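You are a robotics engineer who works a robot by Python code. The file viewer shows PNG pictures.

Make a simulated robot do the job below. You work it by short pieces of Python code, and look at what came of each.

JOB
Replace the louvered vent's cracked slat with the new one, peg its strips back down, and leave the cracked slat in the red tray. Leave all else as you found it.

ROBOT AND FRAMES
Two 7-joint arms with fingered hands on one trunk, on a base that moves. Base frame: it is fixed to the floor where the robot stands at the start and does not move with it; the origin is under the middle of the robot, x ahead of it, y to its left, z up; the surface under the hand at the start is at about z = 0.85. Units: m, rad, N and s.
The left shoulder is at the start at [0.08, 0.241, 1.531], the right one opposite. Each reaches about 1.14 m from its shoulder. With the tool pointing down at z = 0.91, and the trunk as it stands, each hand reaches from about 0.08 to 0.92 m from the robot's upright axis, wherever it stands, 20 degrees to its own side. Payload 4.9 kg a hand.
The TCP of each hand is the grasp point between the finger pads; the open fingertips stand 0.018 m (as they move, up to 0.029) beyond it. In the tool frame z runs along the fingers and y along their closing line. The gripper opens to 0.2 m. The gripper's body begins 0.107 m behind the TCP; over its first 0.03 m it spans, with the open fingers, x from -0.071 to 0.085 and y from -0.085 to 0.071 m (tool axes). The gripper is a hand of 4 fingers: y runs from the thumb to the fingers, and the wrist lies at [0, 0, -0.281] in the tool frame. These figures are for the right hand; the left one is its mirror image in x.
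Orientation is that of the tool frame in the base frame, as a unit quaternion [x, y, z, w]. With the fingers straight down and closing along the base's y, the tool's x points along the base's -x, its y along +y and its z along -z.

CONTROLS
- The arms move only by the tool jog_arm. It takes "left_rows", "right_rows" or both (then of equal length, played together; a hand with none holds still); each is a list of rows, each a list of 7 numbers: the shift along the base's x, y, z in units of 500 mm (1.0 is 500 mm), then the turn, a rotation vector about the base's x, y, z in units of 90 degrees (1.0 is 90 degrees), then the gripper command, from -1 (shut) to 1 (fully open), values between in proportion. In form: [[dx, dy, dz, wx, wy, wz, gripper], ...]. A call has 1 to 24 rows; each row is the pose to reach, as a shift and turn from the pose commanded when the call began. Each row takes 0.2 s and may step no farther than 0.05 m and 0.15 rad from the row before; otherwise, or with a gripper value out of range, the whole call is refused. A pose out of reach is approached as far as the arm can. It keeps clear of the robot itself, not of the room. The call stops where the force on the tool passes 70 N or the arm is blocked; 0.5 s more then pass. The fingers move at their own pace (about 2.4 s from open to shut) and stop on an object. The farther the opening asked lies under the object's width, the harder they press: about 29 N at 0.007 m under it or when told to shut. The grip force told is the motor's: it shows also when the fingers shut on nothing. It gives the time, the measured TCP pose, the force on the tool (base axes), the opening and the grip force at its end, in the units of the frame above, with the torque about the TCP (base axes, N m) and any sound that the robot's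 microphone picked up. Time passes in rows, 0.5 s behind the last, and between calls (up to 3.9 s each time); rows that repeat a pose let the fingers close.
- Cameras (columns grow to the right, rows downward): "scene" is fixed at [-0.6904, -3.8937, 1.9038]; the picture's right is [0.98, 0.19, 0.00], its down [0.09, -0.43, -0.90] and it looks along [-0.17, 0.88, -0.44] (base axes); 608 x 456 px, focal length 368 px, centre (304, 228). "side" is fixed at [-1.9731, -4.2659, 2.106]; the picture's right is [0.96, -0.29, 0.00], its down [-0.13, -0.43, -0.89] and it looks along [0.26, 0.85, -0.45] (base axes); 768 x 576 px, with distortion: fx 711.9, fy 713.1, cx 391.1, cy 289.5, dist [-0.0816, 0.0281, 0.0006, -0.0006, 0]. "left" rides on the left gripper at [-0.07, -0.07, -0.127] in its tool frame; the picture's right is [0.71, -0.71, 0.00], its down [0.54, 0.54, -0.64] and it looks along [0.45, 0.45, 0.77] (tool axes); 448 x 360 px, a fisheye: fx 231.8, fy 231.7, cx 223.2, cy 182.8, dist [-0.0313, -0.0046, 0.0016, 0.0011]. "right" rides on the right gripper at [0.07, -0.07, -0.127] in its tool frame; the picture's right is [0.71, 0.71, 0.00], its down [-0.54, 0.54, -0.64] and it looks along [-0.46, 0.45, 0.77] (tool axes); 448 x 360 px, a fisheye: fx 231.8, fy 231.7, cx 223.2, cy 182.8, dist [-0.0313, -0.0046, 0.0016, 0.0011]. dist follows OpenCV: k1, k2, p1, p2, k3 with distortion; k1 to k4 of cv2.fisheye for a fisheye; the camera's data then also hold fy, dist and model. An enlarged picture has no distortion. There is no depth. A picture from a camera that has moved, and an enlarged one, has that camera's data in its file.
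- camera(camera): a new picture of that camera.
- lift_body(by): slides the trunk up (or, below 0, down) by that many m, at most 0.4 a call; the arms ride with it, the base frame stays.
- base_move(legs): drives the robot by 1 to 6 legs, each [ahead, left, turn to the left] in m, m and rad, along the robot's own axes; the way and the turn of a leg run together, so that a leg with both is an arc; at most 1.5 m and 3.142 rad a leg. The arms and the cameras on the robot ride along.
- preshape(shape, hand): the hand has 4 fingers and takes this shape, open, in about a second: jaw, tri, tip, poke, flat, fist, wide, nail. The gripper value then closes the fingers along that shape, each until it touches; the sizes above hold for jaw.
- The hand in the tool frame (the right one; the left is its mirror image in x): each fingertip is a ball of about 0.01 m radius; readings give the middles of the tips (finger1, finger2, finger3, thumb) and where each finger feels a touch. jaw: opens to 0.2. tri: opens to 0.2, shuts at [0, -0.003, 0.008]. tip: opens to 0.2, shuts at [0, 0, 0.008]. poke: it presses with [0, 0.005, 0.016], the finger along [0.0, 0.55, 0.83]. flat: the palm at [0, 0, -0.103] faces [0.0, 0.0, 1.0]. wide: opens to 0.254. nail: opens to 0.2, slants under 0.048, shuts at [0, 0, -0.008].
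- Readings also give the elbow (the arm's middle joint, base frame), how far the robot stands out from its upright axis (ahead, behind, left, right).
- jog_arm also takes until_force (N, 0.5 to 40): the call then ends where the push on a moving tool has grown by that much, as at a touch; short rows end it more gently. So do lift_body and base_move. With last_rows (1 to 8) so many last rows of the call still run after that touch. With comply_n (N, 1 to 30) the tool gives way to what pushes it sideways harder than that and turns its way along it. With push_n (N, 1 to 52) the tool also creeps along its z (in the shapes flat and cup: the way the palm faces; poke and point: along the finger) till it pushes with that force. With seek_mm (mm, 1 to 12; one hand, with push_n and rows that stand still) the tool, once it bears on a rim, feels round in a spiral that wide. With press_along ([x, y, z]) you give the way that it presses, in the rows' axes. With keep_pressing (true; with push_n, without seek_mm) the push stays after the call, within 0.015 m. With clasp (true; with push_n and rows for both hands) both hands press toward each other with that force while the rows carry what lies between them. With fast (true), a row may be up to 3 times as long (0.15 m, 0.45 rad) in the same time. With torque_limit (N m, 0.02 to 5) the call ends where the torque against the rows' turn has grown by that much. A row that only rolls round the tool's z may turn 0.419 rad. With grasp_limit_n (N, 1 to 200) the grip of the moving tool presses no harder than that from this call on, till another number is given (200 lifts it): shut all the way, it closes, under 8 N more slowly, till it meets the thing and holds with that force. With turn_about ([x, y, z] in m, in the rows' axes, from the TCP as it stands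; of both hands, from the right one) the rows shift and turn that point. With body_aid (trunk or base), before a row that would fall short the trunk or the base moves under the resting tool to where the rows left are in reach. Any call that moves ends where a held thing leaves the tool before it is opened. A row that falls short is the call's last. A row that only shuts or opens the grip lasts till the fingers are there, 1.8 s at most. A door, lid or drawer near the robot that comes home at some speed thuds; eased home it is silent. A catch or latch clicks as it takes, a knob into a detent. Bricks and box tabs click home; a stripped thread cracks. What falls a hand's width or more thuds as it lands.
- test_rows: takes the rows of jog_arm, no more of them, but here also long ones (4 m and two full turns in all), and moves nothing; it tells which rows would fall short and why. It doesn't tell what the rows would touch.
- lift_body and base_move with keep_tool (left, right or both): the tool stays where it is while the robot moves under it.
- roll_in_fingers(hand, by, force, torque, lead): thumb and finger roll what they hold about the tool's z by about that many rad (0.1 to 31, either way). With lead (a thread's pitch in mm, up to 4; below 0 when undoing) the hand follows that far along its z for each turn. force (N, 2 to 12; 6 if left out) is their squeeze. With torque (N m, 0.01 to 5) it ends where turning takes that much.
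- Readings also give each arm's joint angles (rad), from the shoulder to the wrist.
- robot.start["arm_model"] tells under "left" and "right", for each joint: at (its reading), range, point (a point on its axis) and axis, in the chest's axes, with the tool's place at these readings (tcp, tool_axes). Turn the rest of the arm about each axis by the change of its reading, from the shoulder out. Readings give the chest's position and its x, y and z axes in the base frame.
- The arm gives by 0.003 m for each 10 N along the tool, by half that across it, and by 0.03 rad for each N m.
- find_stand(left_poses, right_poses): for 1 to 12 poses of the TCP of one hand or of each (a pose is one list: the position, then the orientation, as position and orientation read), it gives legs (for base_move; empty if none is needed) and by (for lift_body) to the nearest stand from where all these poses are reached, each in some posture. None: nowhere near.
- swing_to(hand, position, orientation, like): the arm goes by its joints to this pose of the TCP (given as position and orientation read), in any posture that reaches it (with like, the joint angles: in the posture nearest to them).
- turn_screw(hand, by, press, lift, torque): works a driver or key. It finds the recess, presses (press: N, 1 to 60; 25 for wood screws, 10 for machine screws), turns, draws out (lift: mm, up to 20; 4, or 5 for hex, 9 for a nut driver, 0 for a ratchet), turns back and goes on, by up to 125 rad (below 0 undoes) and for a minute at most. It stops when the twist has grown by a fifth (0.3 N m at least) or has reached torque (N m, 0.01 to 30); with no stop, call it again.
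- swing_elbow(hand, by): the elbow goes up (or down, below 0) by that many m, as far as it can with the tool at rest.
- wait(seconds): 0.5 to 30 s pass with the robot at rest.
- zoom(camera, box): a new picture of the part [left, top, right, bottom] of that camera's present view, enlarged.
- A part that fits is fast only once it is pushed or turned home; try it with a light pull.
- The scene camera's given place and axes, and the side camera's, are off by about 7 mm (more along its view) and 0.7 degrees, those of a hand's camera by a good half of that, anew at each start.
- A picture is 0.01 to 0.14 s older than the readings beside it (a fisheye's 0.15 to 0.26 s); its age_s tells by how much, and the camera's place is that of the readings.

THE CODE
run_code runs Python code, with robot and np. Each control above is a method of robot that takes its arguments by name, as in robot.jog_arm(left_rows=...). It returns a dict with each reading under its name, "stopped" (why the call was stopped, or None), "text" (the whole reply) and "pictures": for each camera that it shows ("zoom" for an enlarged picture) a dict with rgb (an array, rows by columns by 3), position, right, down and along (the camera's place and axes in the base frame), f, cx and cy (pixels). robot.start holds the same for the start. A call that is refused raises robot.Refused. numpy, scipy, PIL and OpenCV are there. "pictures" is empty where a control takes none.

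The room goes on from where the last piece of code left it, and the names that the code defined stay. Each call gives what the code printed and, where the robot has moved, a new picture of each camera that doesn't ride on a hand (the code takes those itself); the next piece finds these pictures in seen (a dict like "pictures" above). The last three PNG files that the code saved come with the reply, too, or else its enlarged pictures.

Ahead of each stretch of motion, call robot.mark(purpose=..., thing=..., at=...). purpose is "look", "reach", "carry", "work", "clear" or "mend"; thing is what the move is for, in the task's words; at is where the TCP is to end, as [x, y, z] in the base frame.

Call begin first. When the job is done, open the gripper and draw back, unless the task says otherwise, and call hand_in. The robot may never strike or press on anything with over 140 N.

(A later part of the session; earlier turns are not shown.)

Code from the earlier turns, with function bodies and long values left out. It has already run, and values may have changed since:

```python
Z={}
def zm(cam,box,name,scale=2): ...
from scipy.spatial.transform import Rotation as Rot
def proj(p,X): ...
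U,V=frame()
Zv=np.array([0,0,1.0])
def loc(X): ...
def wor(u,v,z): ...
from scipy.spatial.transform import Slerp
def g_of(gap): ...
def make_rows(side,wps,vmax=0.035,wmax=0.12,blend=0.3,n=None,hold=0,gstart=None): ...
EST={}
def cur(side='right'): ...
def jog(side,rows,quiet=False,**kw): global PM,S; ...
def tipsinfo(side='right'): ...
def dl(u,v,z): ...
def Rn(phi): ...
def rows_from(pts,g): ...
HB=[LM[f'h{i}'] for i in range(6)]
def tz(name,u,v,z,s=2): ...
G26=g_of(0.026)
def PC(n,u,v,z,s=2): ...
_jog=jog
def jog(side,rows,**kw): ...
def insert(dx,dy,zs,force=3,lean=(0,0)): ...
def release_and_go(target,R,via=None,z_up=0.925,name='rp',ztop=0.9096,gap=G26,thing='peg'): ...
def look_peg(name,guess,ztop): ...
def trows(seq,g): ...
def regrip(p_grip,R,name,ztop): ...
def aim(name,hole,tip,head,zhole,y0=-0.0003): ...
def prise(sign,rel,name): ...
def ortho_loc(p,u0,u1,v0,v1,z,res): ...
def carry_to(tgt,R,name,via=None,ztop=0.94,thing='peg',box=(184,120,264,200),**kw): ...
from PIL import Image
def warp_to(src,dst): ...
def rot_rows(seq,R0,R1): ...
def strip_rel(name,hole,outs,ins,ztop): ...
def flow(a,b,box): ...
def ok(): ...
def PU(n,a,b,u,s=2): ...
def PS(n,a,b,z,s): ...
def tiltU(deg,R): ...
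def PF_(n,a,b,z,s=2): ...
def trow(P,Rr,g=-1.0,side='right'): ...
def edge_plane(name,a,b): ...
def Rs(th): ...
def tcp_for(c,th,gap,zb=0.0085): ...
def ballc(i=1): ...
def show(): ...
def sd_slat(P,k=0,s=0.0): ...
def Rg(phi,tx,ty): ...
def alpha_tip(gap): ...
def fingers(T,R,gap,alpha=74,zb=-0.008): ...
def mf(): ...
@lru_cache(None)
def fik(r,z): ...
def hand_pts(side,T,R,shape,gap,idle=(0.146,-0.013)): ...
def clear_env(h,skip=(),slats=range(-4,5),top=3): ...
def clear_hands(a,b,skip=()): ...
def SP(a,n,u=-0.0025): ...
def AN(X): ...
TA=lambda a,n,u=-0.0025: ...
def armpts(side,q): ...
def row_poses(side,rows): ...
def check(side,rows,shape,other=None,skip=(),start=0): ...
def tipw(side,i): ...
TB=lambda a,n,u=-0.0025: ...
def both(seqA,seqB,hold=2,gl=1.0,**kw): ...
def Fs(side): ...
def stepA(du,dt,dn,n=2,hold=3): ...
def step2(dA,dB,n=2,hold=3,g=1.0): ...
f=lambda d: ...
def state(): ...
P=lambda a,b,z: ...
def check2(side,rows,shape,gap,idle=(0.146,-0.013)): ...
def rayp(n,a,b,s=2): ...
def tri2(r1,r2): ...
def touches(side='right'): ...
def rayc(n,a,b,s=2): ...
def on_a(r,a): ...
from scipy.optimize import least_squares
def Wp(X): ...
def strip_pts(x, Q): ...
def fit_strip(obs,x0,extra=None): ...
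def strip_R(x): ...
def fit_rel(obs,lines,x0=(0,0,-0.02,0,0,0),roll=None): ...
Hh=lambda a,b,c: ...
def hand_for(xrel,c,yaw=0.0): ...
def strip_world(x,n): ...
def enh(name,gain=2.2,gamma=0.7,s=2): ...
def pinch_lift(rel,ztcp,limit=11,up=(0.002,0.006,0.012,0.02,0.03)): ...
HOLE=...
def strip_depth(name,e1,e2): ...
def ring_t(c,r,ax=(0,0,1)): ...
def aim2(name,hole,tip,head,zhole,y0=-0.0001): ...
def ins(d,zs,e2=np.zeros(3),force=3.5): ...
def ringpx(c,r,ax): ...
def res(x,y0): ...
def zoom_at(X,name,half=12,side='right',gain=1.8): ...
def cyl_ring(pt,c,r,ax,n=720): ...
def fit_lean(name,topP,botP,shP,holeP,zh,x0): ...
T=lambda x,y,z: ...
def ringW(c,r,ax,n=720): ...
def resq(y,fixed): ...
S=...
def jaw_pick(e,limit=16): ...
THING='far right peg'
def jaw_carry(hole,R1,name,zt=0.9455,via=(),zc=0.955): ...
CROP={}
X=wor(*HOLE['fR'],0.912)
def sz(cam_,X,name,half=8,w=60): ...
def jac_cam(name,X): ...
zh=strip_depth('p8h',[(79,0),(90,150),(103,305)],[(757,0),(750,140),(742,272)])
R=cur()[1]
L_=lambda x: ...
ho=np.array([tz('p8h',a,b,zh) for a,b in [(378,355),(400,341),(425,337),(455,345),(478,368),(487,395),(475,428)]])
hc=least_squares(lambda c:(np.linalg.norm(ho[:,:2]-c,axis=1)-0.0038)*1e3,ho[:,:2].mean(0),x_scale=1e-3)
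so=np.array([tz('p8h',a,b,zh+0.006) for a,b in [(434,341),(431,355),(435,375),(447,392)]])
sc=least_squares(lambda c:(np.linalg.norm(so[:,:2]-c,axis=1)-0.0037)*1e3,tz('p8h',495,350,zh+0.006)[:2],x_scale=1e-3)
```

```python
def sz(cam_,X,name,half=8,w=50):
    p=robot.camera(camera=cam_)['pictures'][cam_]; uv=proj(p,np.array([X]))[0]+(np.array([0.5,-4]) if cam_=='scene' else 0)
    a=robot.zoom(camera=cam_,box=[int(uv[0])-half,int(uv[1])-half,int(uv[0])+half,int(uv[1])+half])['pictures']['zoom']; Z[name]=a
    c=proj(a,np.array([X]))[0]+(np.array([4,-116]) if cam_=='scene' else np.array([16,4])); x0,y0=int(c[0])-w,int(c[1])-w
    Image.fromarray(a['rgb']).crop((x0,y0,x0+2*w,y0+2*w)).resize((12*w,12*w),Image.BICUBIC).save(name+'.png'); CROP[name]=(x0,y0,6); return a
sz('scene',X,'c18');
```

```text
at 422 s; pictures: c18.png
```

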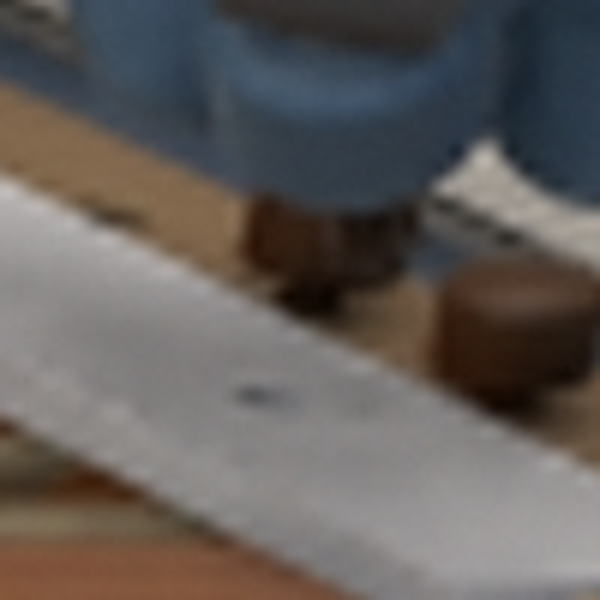

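```python
m=lambda u,v,z:dl(u*1e-3,v*1e-3,z*1e-3)
p,R=cur(); P0=p.copy()
pts=[m(-2.6,1.1,-4),m(-3.6,1.5,-9.5),m(-3.6,1.5,-13),m(-3.6,1.5,-16),m(-3.6,1.5,-18.5),m(-2.2,1.2,-18.6),m(-0.3,0.7,-18.6),m(1.1,0.4,-18.6),m(1.1,0.4,-18.6),m(0.4,0.6,-18.6),m(0.3,0.6,-18.6),m(0.3,0.6,-18.6)]
robot.mark(purpose='work',thing=THING,at=list(p+m(0.3,0.6,-26)))
jog('right',rows_from(pts,-1.0),until_force=3.2); tipsinfo()
zm('right',[184,110,264,190],'p9'); enh('p9',1.4); zoom_at(wor(*HOLE['fM'],0.9005),'hM',half=12,gain=1.3); print(loc(Z['hM']['position'])); sz('side',X,'s19');
```

```text
t 425.1 | stop None | cmd [ 0.0799 -0.0971  0.9268] read [ 0.0797 -0.0968  0.9256] avg [ 0.0798 -0.0972  0.9257] zax [-0.001 -0.004] yaw -135.2 F [-0.3 -0.3 -0.3] gap 0.0121 gf 16.0
  tips [[0.0134, 0.0006, 0.0082], [-0.0008, 0.0164, 0.0073], [-0.0154, 0.0003, 0.0071], [0.0005, -0.0136, 0.0065]] {'right_touch': [[0.0067, 0.0005, 0.0074], [-0.0003, 0.0083, 0.0069], [-0.0089, 0.001, 0.007], [-0.0011, -0.0073, 0.007]]}
[0.0804 0.0016 1.0525]
at 425 s; pictures: scene, side, p9.png, hM.png, s19.png
```

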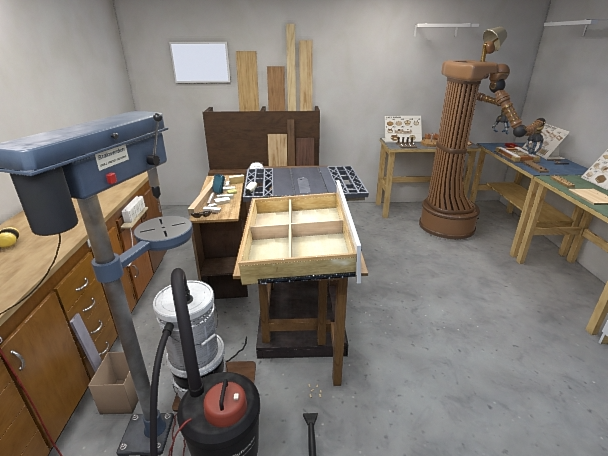

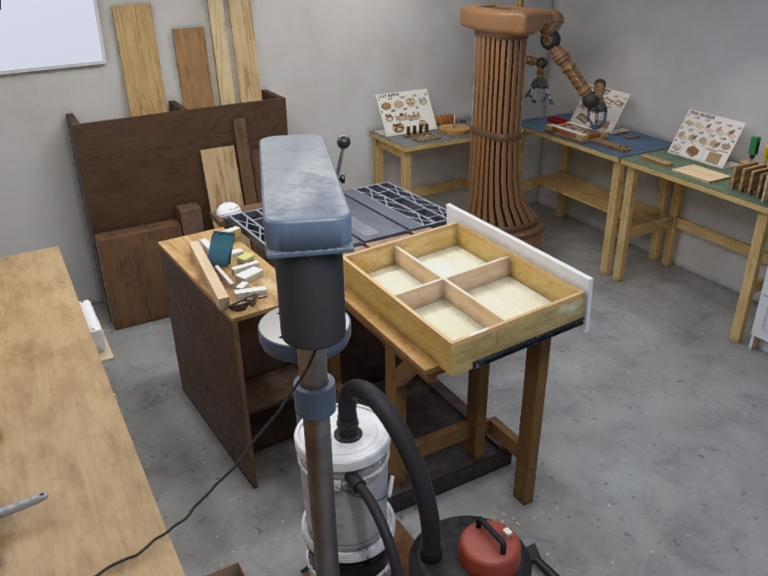

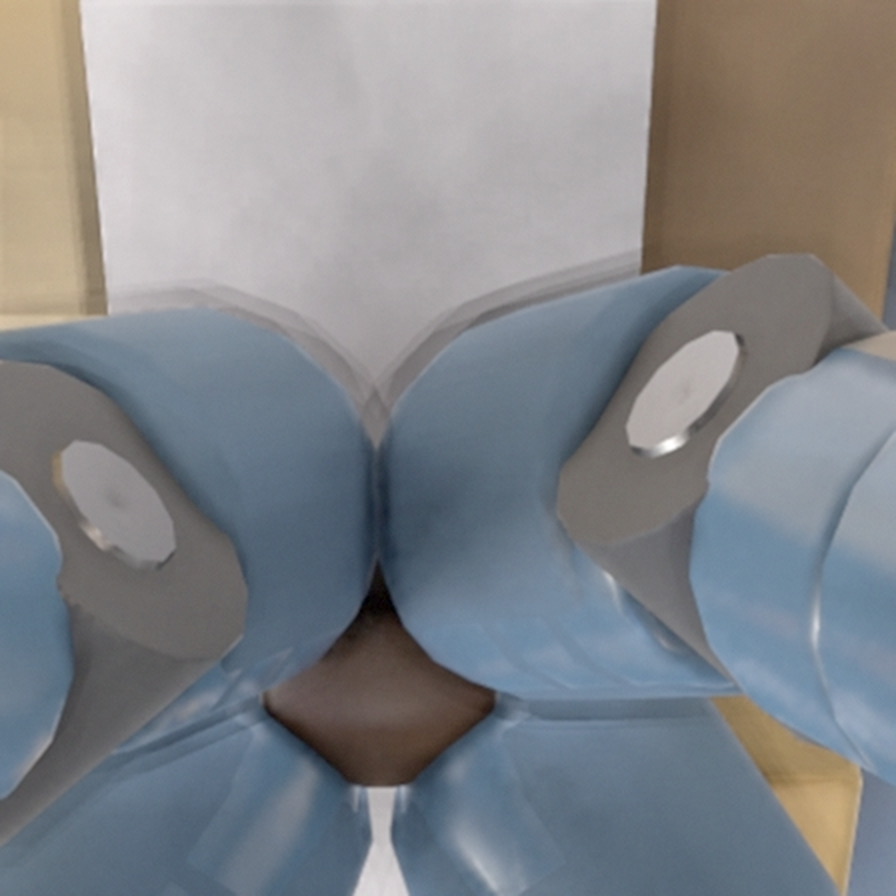

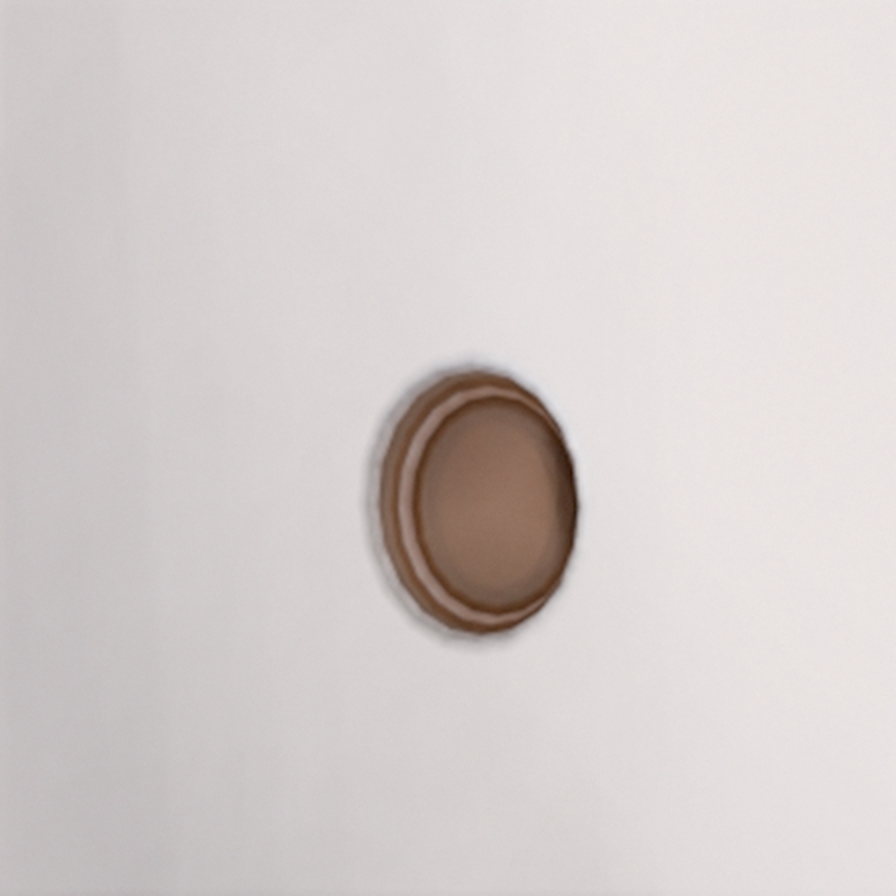

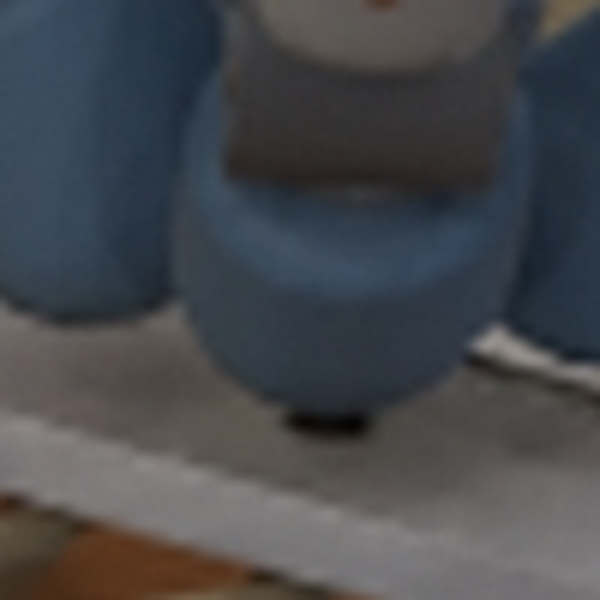

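```python
jog('right',rows_from([m(0,0,-z) for z in (1.2,2.4,3.6,4.8,5.8,6.8,7.6,7.6)],-1.0),until_force=7,grasp_limit_n=22); tipsinfo()
zm('right',[184,130,264,210],'p10'); enh('p10',1.4); sz('side',X,'s20');
```

```text
t 427.0 | stop None | cmd [ 0.0798 -0.0972  0.9186] read [ 0.0808 -0.0963  0.9197] avg [ 0.0805 -0.0963  0.9203] zax [ 0.002 -0.006] yaw -135.2 F [ 0.7 -0.2  4.5] gap 0.012 gf 22.1
  tips [[0.0141, -0.0005, 0.0072], [-0.0002, 0.0152, 0.0072], [-0.0154, 0.0003, 0.0071], [-0.0002, -0.0131, 0.0071]] {'right_touch': [[0.0073, -0.0002, 0.0072], [-0.0004, 0.0088, 0.0076], [-0.0089, 0.0015, 0.0073], [-0.0003, -0.0069, 0.007]]}
at 427 s; pictures: scene, side, p10.png, s20.png
```

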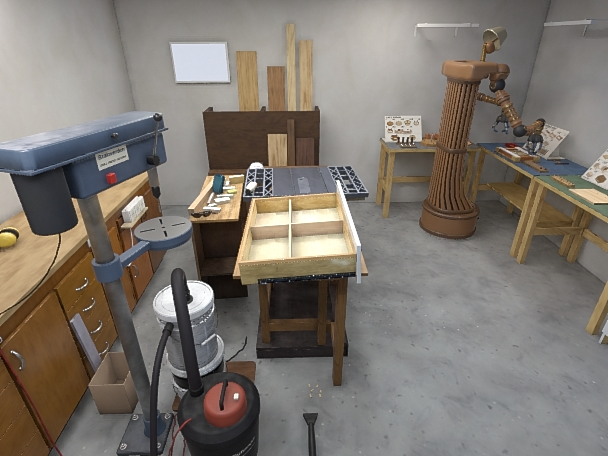

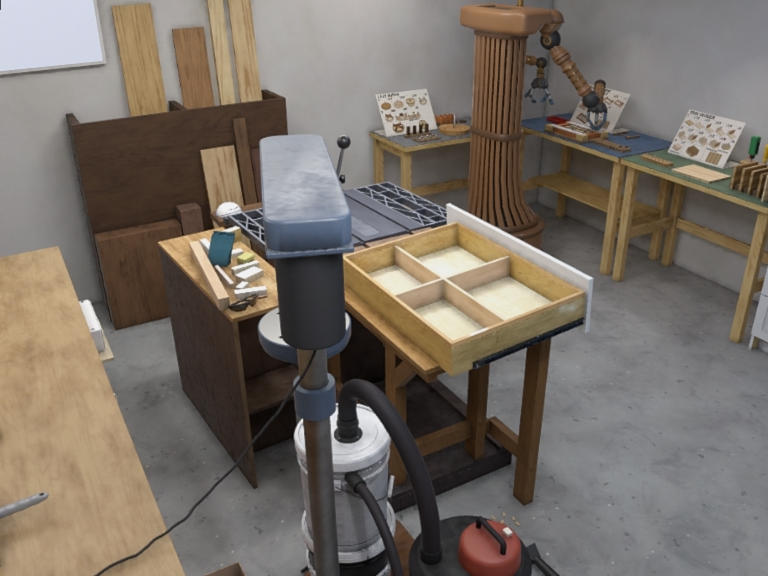

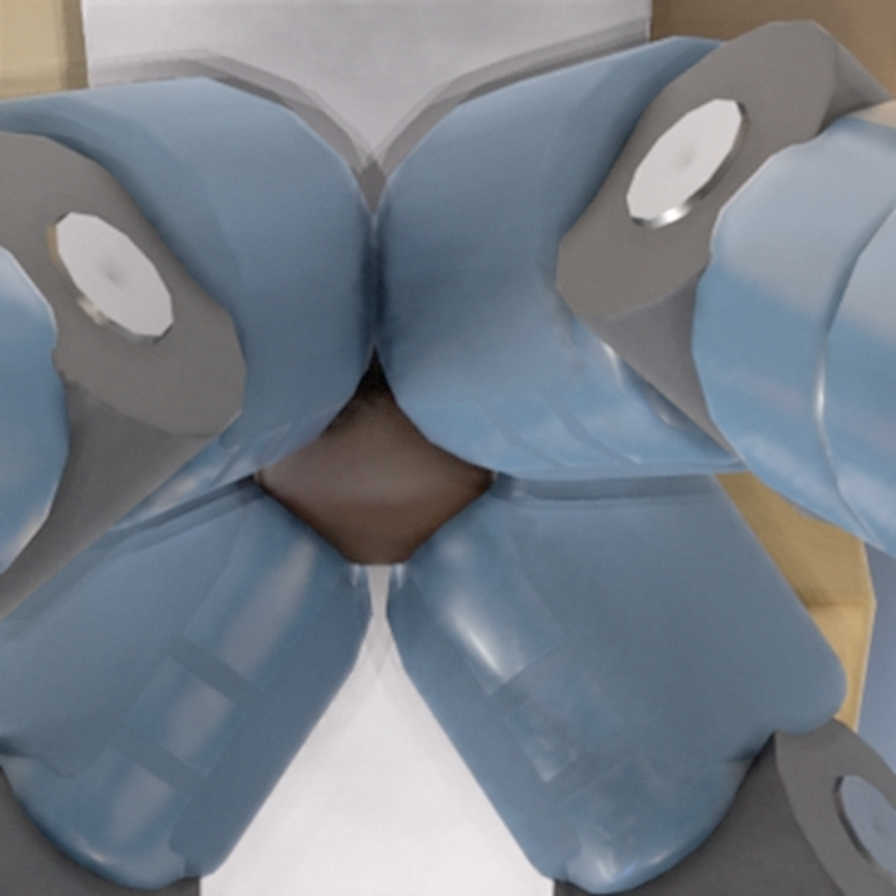

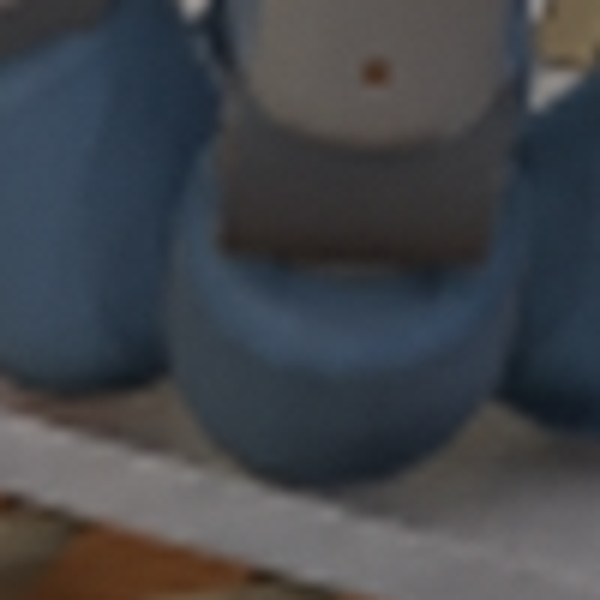

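```python
G22=g_of(0.022)
def shift_to_top(rise=0.0155):
    _jog('right',rows_from([np.zeros(3)],G22)+rows_from([Zv*rise*0.5,Zv*rise],G22)+rows_from([Zv*rise]*2,-1.0),grasp_limit_n=14); tipsinfo()
def press_home(F=20,depth=16):
    jog('right',rows_from([m(0,0,-z) for z in np.linspace(depth/5,depth,5)],-1.0),until_force=F); tipsinfo()
jog('right',rows_from([m(0,0,-z) for z in (1.2,2.4,3.2,3.2)],-1.0),until_force=6); tipsinfo()
shift_to_top()
zm('right',[184,120,264,200],'p11'); enh('p11',1.4); sz('side',X,'s21');
```

```text
t 427.9 | stop None | cmd [ 0.0798 -0.0972  0.9154] read [ 0.0807 -0.0963  0.9192] avg [ 0.0801 -0.0973  0.9194] zax [-0.001 -0.004] yaw -135.1 F [-0.9  0.5  8.1] gap 0.0121 gf 22.2
  tips [[0.0141, -0.0005, 0.0072], [-0.0002, 0.0152, 0.0072], [-0.0154, 0.0003, 0.0071], [-0.0002, -0.0131, 0.0071]] {'right_touch': [[0.0068, -0.0003, 0.0075], [0.0002, 0.0093, 0.0072], [-0.0085, 0.0007, 0.0065], [-0.0004, -0.0067, 0.0084]]}
t 431.8 | stop None | cmd [ 0.0798 -0.0972  0.9309] read [ 0.0792 -0.0959  0.932 ] avg [ 0.0796 -0.0965  0.932 ] zax [ 0.002 -0.006] yaw -135.1 F [-0.1  0.2  3.4] gap 0.0 gf 4.7
  tips [[0.0098, 0.0, 0.01], [0.0002, 0.0126, 0.009], [-0.0114, 0.0002, 0.0088], [0.0004, -0.0103, 0.0089]] {'left_mean force': [0.04, 0.06, -0.24], 'right_mean force': [0.46, -0.18, 1.83]}
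at 432 s; pictures: scene, side, p11.png, s21.png
```

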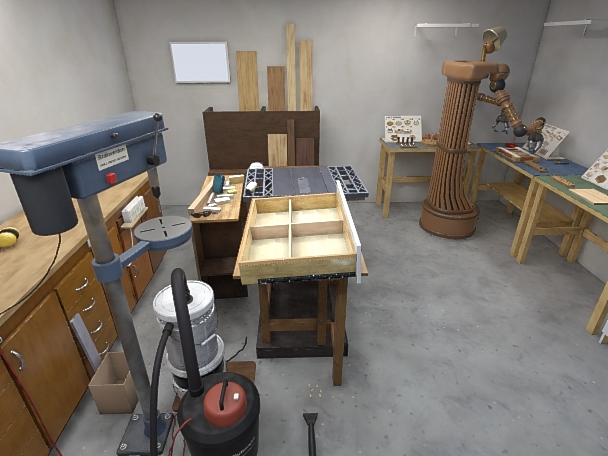

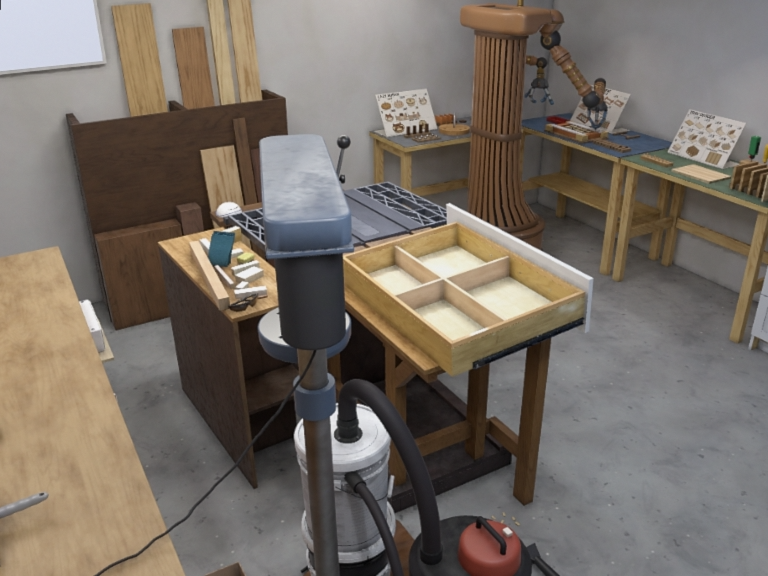

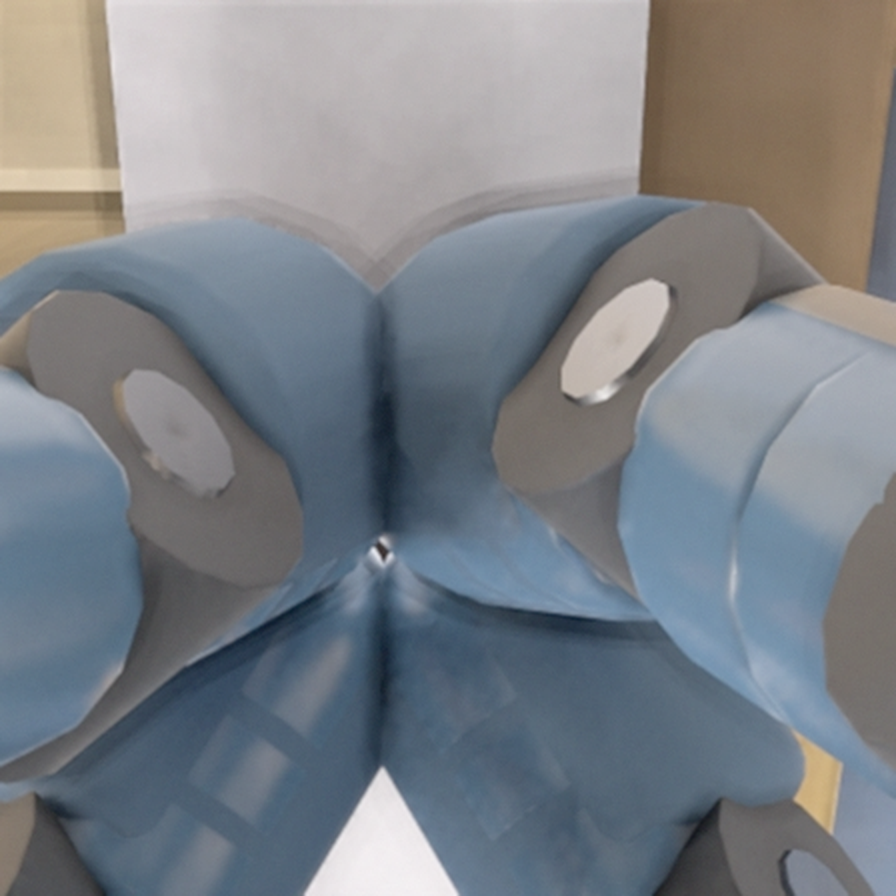

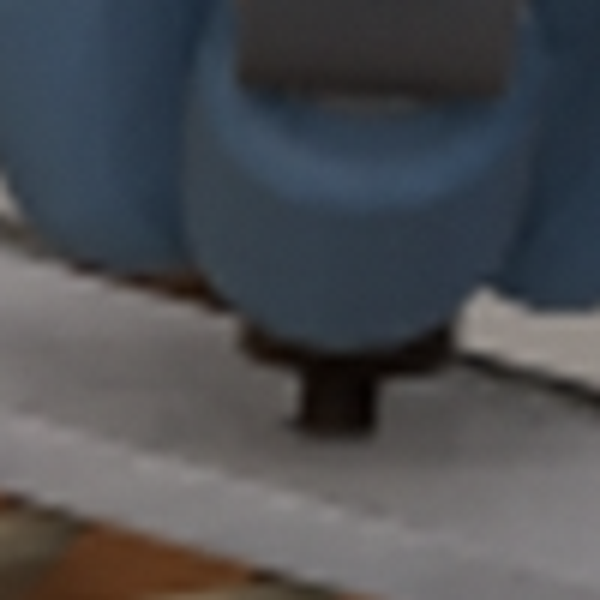

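```python
press_home(19,16); print(S['text'][-1400:-500] if False else [l for l in S['text'].splitlines() if 'sound' in l or 'click' in l])
sz('side',X,'s22');
```

```text
t 433.6 | stop stopped in row 5 (right hand): the force on the tool changed by as much as was asked; the commanded pose now lies on the row's line, as far along as the tool got | cmd [ 0.0798 -0.0972  0.9149] read [ 0.0809 -0.0954  0.9275] avg [ 0.0809 -0.0964  0.927 ] zax [-0.001 -0.004] yaw -135.1 F [1.1 0.9 5.1] gap 0.0 gf 5.6
  tips [[0.0098, 0.0, 0.01], [0.0001, 0.0112, 0.009], [-0.0114, 0.0002, 0.0088], [0.0001, -0.011, 0.0087]] {}
[]
at 434 s; pictures: scene, side, s22.png
```

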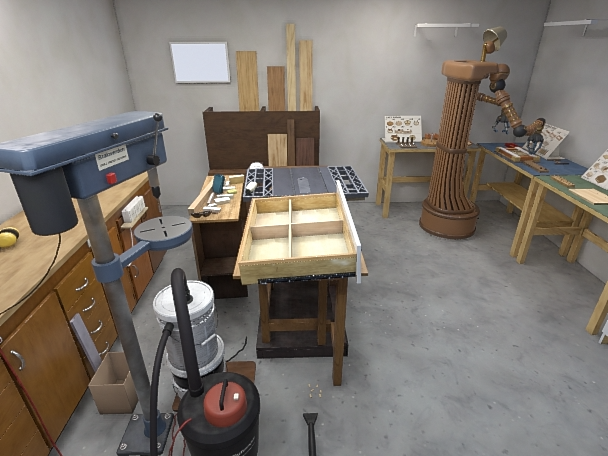

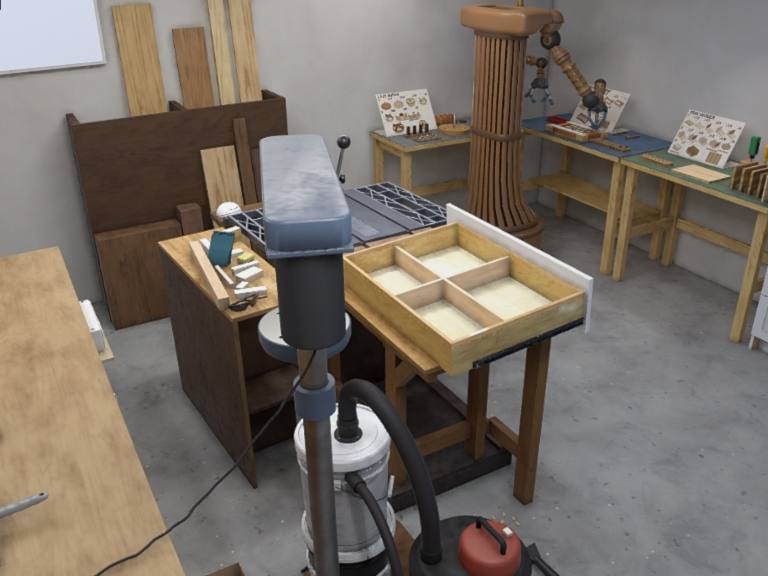

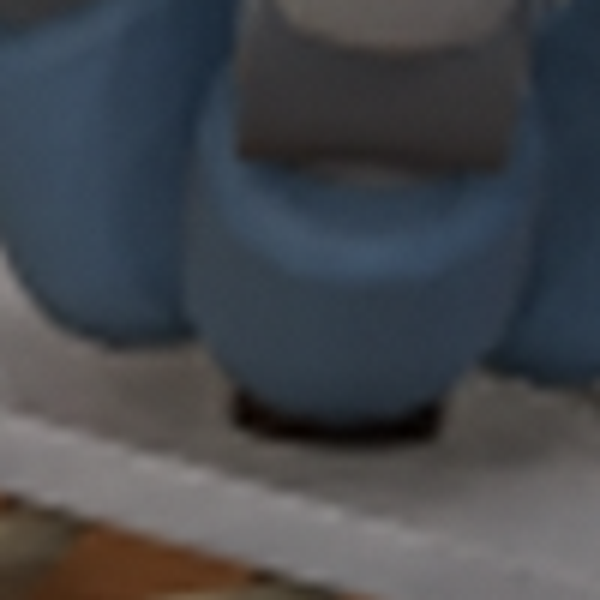

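```python
def pull_check(zg=0.9188,lift=1.6,limit=14):
    p,R=cur(); D=(p[2]-zg)*1e3
    _jog('right',rows_from([m(0,0,0.8)],g_of(0.020))+rows_from([m(0,0,-D*0.55),m(0,0,-D)],g_of(0.020))+rows_from([m(0,0,-D)]*2,-1.0),grasp_limit_n=limit); tipsinfo()
    _jog('right',rows_from([m(0,0,lift*0.6),m(0,0,lift),m(0,0,lift),m(0,0,lift)],-1.0)); tipsinfo()
pull_check()
sz('side',X,'s23');
```

```text
t 436.3 | stop None | cmd [ 0.0809 -0.0964  0.9188] read [ 0.0807 -0.0968  0.9187] avg [ 0.0803 -0.0969  0.9193] zax [-0.001 -0.004] yaw -135.2 F [ 0.4 -0.6  7. ] gap 0.0125 gf 9.7
  tips [[0.0127, 0.0004, 0.0071], [0.0002, 0.0155, 0.0085], [-0.0153, -0.0013, 0.0076], [-0.0003, -0.0136, 0.0062]] {'left_mean force': [0.05, 0.47, -0.07], 'right_mean force': [0.56, -0.63, 8.84], 'right_touch': [[0.0068, 0.0007, 0.01], [-0.0001, 0.009, 0.0111], [-0.0095, 0.0008, 0.0098], [-0.0001, -0.0079, 0.0106]]}
t 437.3 | stop None | cmd [ 0.0809 -0.0964  0.9204] read [ 0.0812 -0.0964  0.9204] avg [ 0.0805 -0.0968  0.9198] zax [-0.003 -0.003] yaw -135.2 F [-0.3 -1.9  7.6] gap 0.0118 gf 5.0
  tips [[0.0127, 0.0004, 0.0071], [0.0002, 0.0155, 0.0085], [-0.0152, 0.0006, 0.0086], [-0.0003, -0.0136, 0.0062]] {'left_mean force': [0.13, 0.0, 0.18], 'right_mean force': [-0.33, -1.07, 7.73], 'right_touch': [[0.0071, 0.0, 0.0102], [0.0, 0.0084, 0.0113], [-0.0089, -0.0001, 0.0111], [0.0004, -0.0081, 0.0108]]}
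at 437 s; pictures: scene, side, s23.png
```

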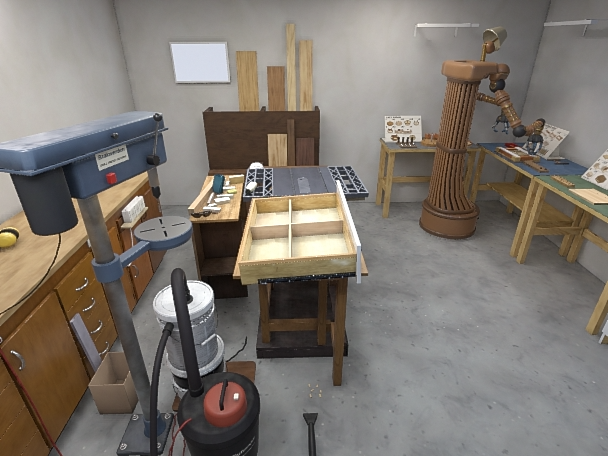

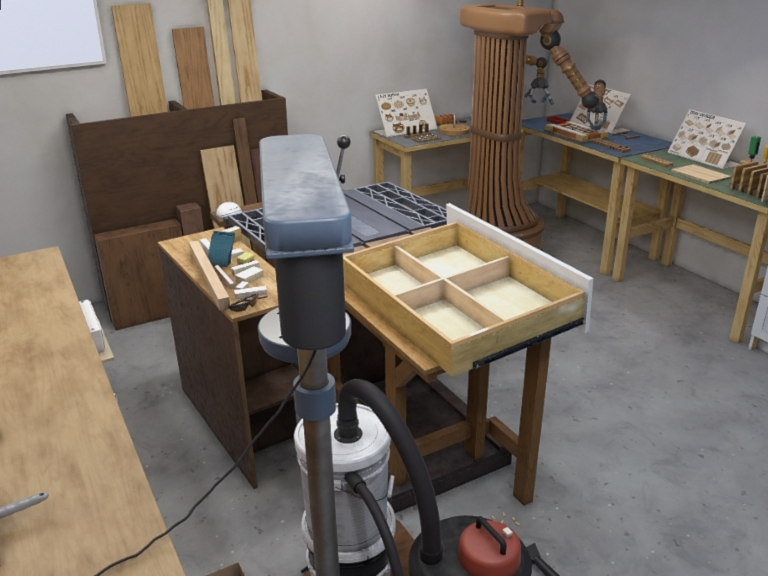

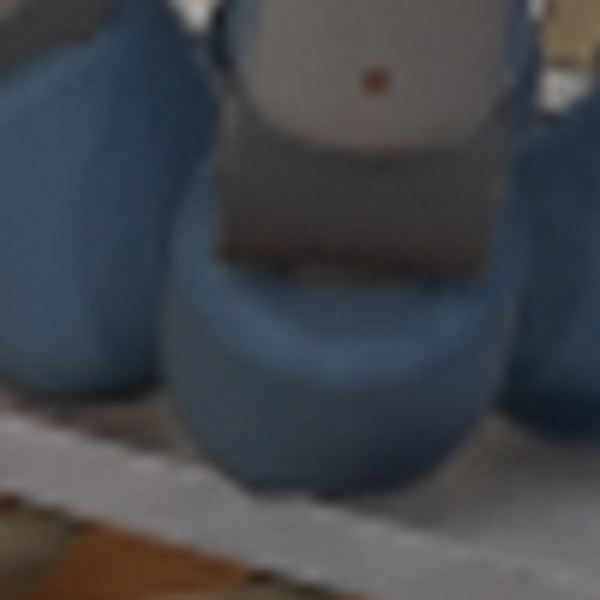

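```python
def to_block(i,R1,name,thing,zc=0.945):
    global THING; THING=thing
    p,R=cur(); tgt=HB[i].copy(); tgt[2]=0.9025; up=p.copy(); up[2]=zc-0.004; top=tgt.copy(); top[2]=zc-0.01
    mid=0.5*(up+top); mid[2]=zc+0.003
    rows=make_rows('right',[(up,R,G26),(mid,Slerp([0,1],Rot.concatenate([R,R1]))(0.5)),(top,R1),(tgt+Zv*0.003,R1)],vmax=0.03,wmax=0.11); fin=list(rows[-1]); fin[2]-=0.003/0.5; rows+=[fin]*3
    robot.mark(purpose='reach',thing=thing,at=list(tgt))
    jog('right',rows); return look_peg(name,HB[i]+Zv*0.0145,0.884)
robot.mark(purpose='clear',thing='far right peg',at=list(cur()[0]))
jog('right',rows_from([np.zeros(3)],G26),quiet=True)
rel=to_block(1,Rn(45),'p12','far middle peg'); sz('side',X,'s24');
```

```text
t 441.9 | stop None | cmd [0.1718 0.0098 0.9025] read [0.1725 0.0118 0.8985] avg [0.1714 0.0111 0.8988] zax [-0.004 -0.001] yaw -134.75 F [-0.5 -0.1  0. ] gap 0.0271 gf 0.0
peg [0.1698 0.0089 0.8835] r 0.00773 rel [-0.0006 -0.0016 -0.0156] free depth [-0.0005 -0.0006 -0.0143]
at 442 s; pictures: scene, side, p12.png, s24.png
```

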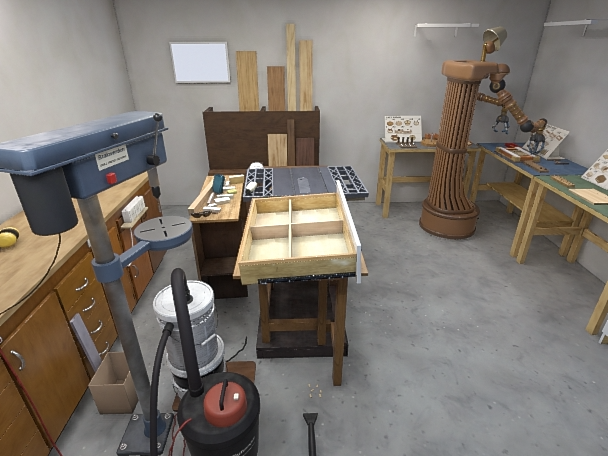

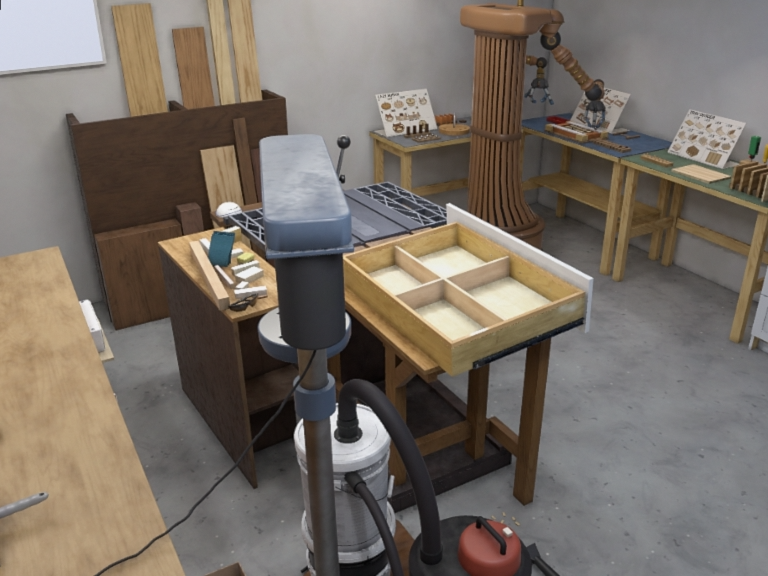

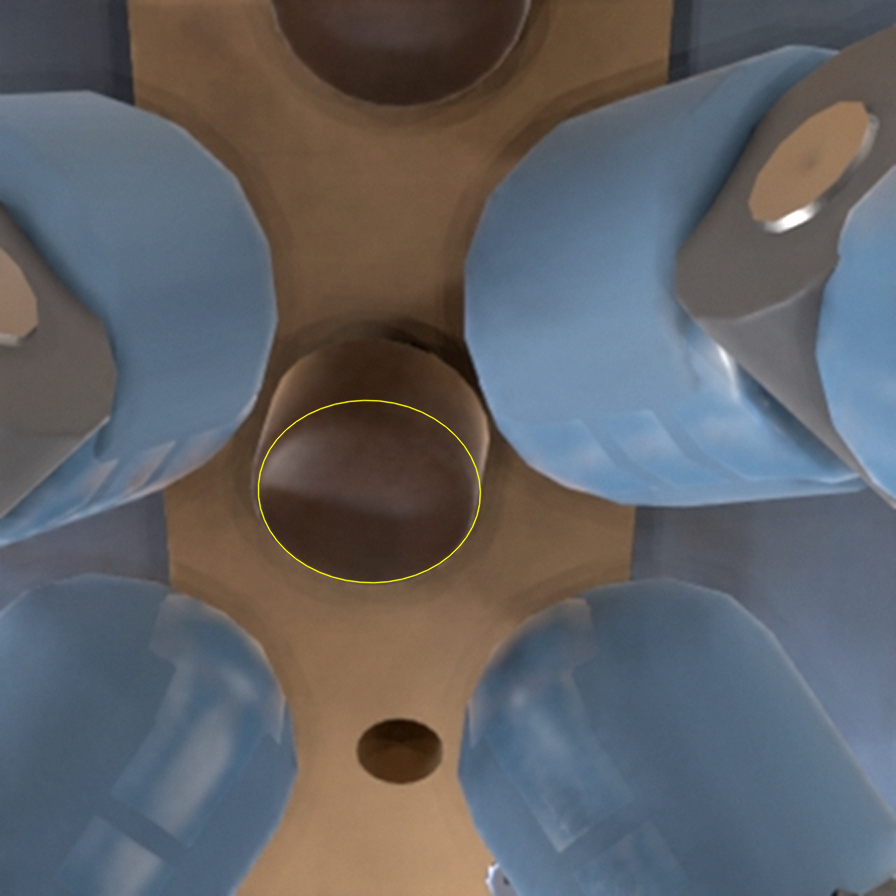

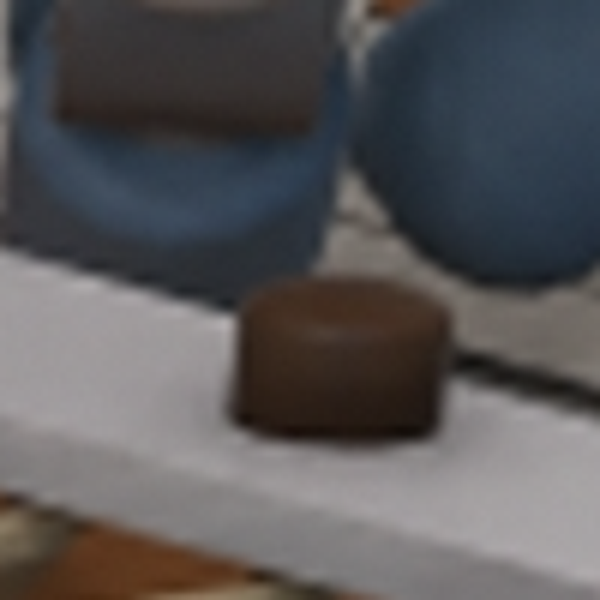

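```python
EST['right']=(0.3*cur()[0]+0.7*PM,cur()[1])
def hole_rel(name,px,dv):
    R=cur()[1]; zt=cur()[0][2]-0.8695; x=R.apply(tz(name,px[0],px[1],zt)); e=np.array([x@U,x@V+dv]); print('hole rel mm',(e*1e3).round(1),'zt',round(zt,4)); return dl(e[0],e[1],0)
e=hole_rel('p12',(400,751),0.036)
e=e-dl(0.0003,-0.0007,0)*0.5
jaw_pick(e)
if S['right_finger_gap']>0.009:
    EST['right']=(0.5*cur()[0]+0.5*PM,cur()[1])
    jaw_carry(HOLE['fM'],Rn(45),'p13')
    X=wor(*HOLE['fM'],0.912); sz('side',X,'s25'); zoom_at(wor(*HOLE['fL'],0.9005),'hL',half=12,gain=1.3); print(loc(Z['hL']['position']))
```

```text
hole rel mm [ 1.2 -1.1] zt 0.0298
t 443.7 | stop stopped in row 6 (right hand): the force on the tool changed by as much as was asked; the commanded pose now lies on the row's line, as far along as the tool got | cmd [0.1725 0.0102 0.8868] read [0.1725 0.0096 0.8873] avg [0.1724 0.0101 0.8882] zax [-0.002 -0.001] yaw -134.75 F [-0.8  0.2  0. ] gap 0.0271 gf 0.1
  tips [[0.0218, 0.0007, 0.0082], [0.0002, 0.0225, 0.0078], [-0.0231, 0.0008, 0.0072], [0.0001, -0.0235, 0.008]] {'right_touch': [None, None, [-0.0206, 0.0017, 0.019], None]}
t 445.1 | stop None | cmd [0.1724 0.0101 0.8882] read [0.1726 0.0091 0.8871] avg [0.1725 0.0096 0.8879] zax [-0.004 -0.001] yaw -134.75 F [ 1.7  0.3 -0.7] gap 0.0131 gf 15.7
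  tips [[0.0144, 0.0003, 0.0084], [-0.0006, 0.015, 0.0077], [-0.015, -0.0002, 0.0081], [0.0001, -0.014, 0.0074]] {'left_mean force': [-0.15, 0.09, 0.01], 'right_mean force': [-0.04, -0.35, 1.37], 'right_touch': [[0.0083, 0.0001, 0.008], [-0.0004, 0.0078, 0.0083], [-0.0086, 0.0002, 0.0084], [-0.0003, -0.0082, 0.0069]]}
t 446.3 | stop None | cmd [0.1724 0.0098 0.918 ] read [0.1722 0.01   0.9173] avg [0.1723 0.0097 0.918 ] zax [-0.002 -0.001] yaw -134.75 F [ 0.2 -0.4 -0.1] gap 0.0131 gf 15.7
  tips [[0.0144, 0.0003, 0.0084], [-0.0006, 0.015, 0.0077], [-0.015, -0.0002, 0.0081], [0.0001, -0.014, 0.0074]] {'right_touch': [[0.0081, -0.0001, 0.0083], [0.0008, 0.0082, 0.0073], [-0.0075, 0.0003, 0.0079], [0.0002, -0.0078, 0.0072]]}
t 448.2 | stop None | cmd [0.0797 0.0028 0.9455] read [0.0791 0.0029 0.9438] avg [0.0794 0.0027 0.9447] zax [ 0.002 -0.001] yaw -135.26 F [1.  1.1 0.7] gap 0.0131 gf 15.9
  tips [[0.0145, -0.0002, 0.0076], [0.0003, 0.0146, 0.0081], [-0.015, -0.0002, 0.0081], [0.0001, -0.014, 0.0074]] {'left_mean force': [-0.18, -0.6, 0.12], 'right_mean force': [0.08, -0.19, 0.0], 'right_touch': [[0.0085, -0.0005, 0.0078], [-0.0005, 0.0079, 0.008], [-0.008, 0.0007, 0.0076], [-0.0005, -0.008, 0.0068]]}
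[0.0794 0.1016 1.0725]
at 448 s; pictures: scene, side, p13.png, s25.png, hL.png
```

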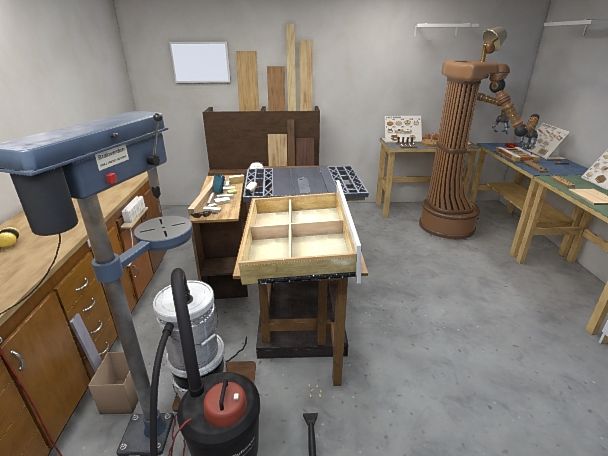

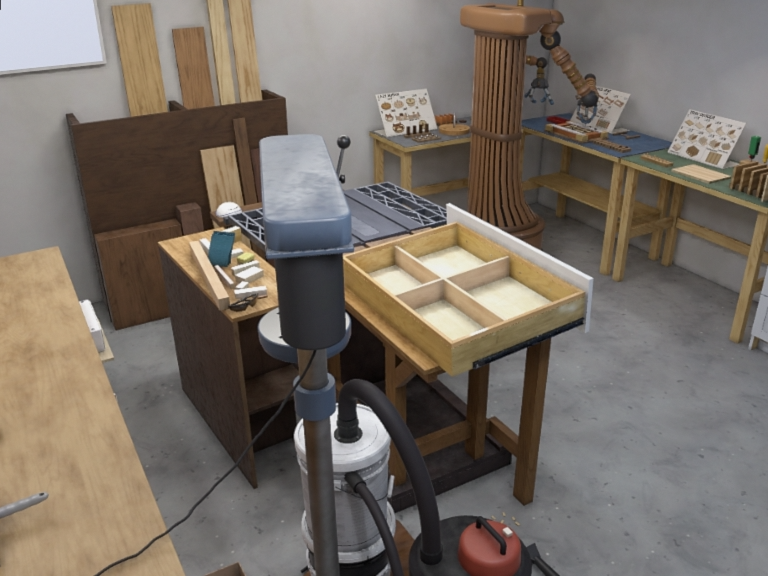

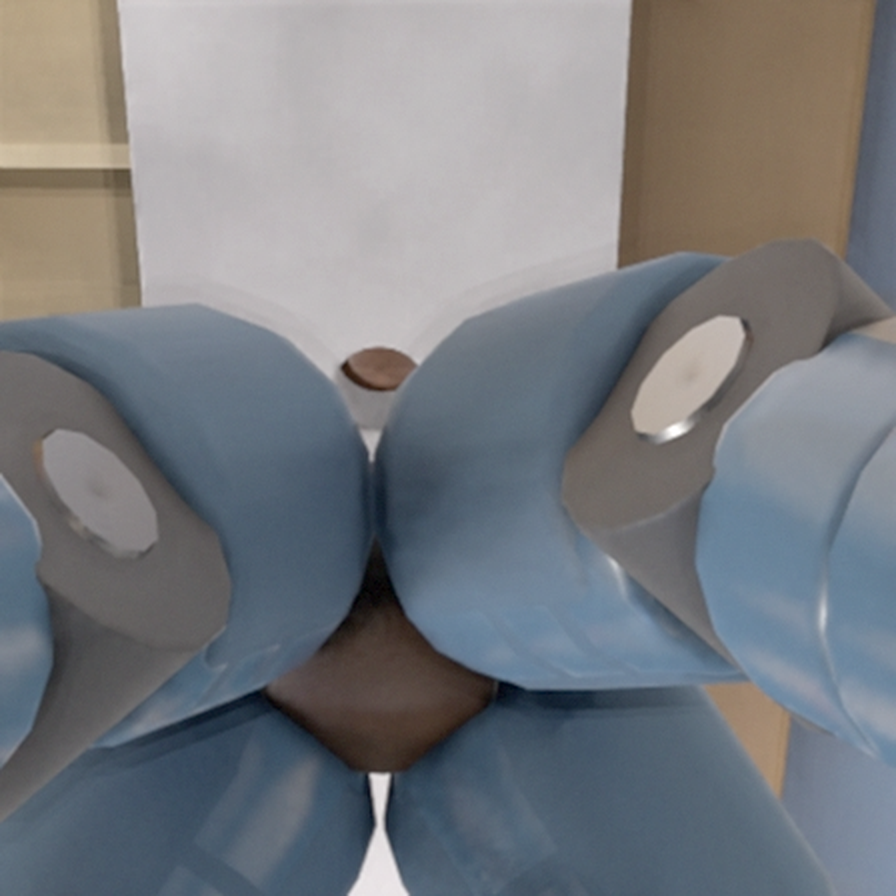

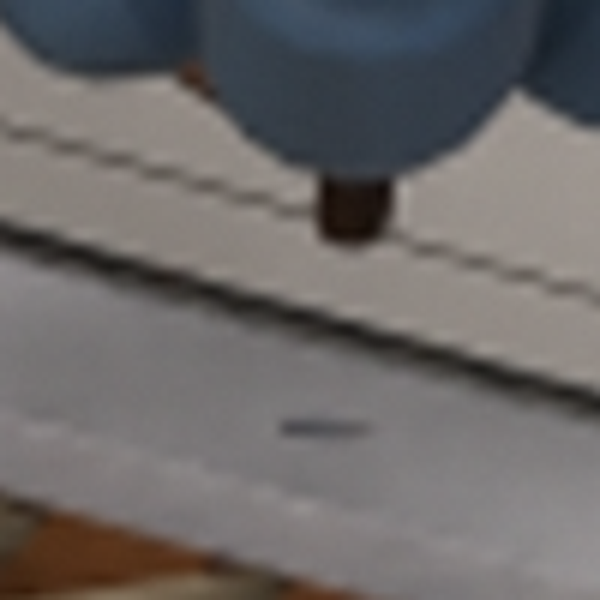

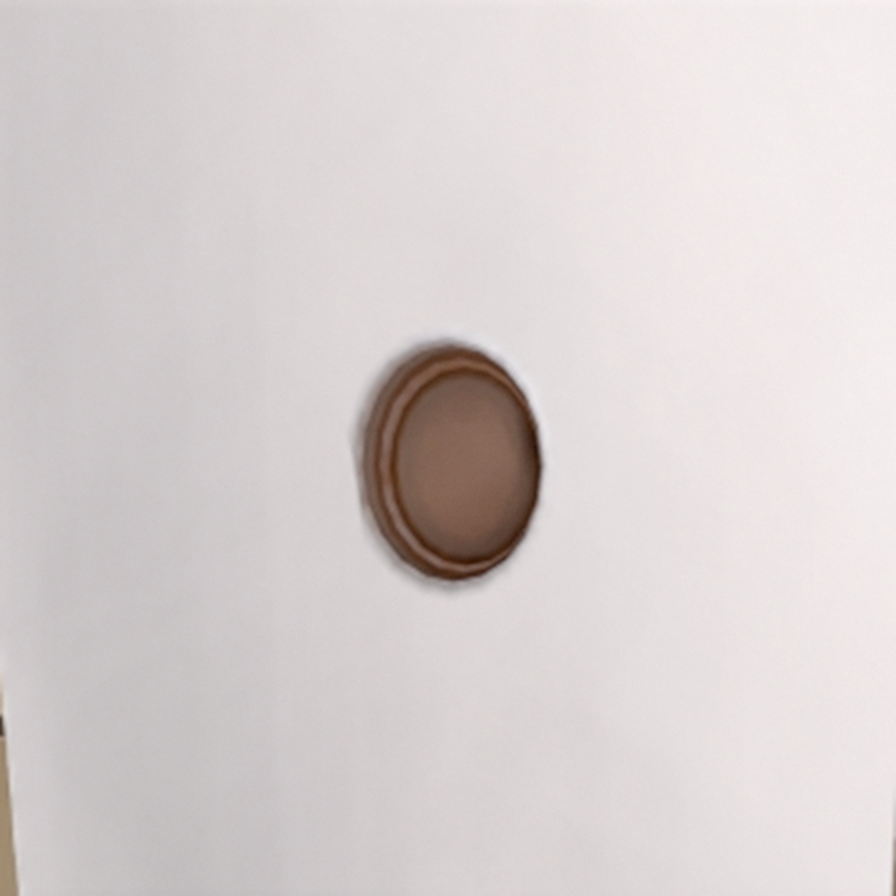

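```python
def aim_jaw(name,e1,e2,holeP,head,sname,tip_s,hole_s,Xh):
    R=cur()[1]; L_=lambda x:np.array([R.apply(x)@U,R.apply(x)@V,R.apply(x)[2]])*1e3
    zh=0.7*strip_depth(name,e1,e2)+0.3*(cur()[0][2]-0.9005)
    ho=np.array([tz(name,a,b,zh) for a,b in holeP]); hc=least_squares(lambda c:(np.linalg.norm(ho[:,:2]-c,axis=1)-0.0038)*1e3,ho[:,:2].mean(0),x_scale=1e-3)
    H=L_(np.r_[hc.x,zh]); hd=L_(tz(name,head[0],head[1],0.0048)); J=jac_cam(sname,Xh); y=np.array(tip_s,float)-hole_s
    d0=hd[:2]-H[:2]; w=np.array([J[0,0],J[0,1]]); w/=np.linalg.norm(w)
    k,h=np.linalg.solve(np.c_[J[:,:2]@w,J[:,2]],y-J[:,:2]@d0)
    print('zh',round(zh*1e3,1),'hole',H[:2].round(2),hc.fun.round(2),'head',hd[:2].round(2),'tip lean across side view',round(k,2),'tip height',round(h,1)); return -(d0+k*w*0.8),h
sh,h=aim_jaw('p13',[(119,0),(130,150),(141,305)],[(631,0),(624,140),(618,265)],[(337,385),(350,358),(380,347),(405,353),(375,430)],(382,688),'s25',(353,238),(324,430),X); print(sh,h)
```

```text
zh 44.2 hole [ 0.02 -0.45] [-0.08  0.06  0.01 -0.12 -0.07] head [ 0.55 -0.06] tip lean across side view 0.3 tip height 14.5
[-0.7036 -0.2286] 14.537444510183272
at 448 s; pictures: none, as the robot has not moved
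```

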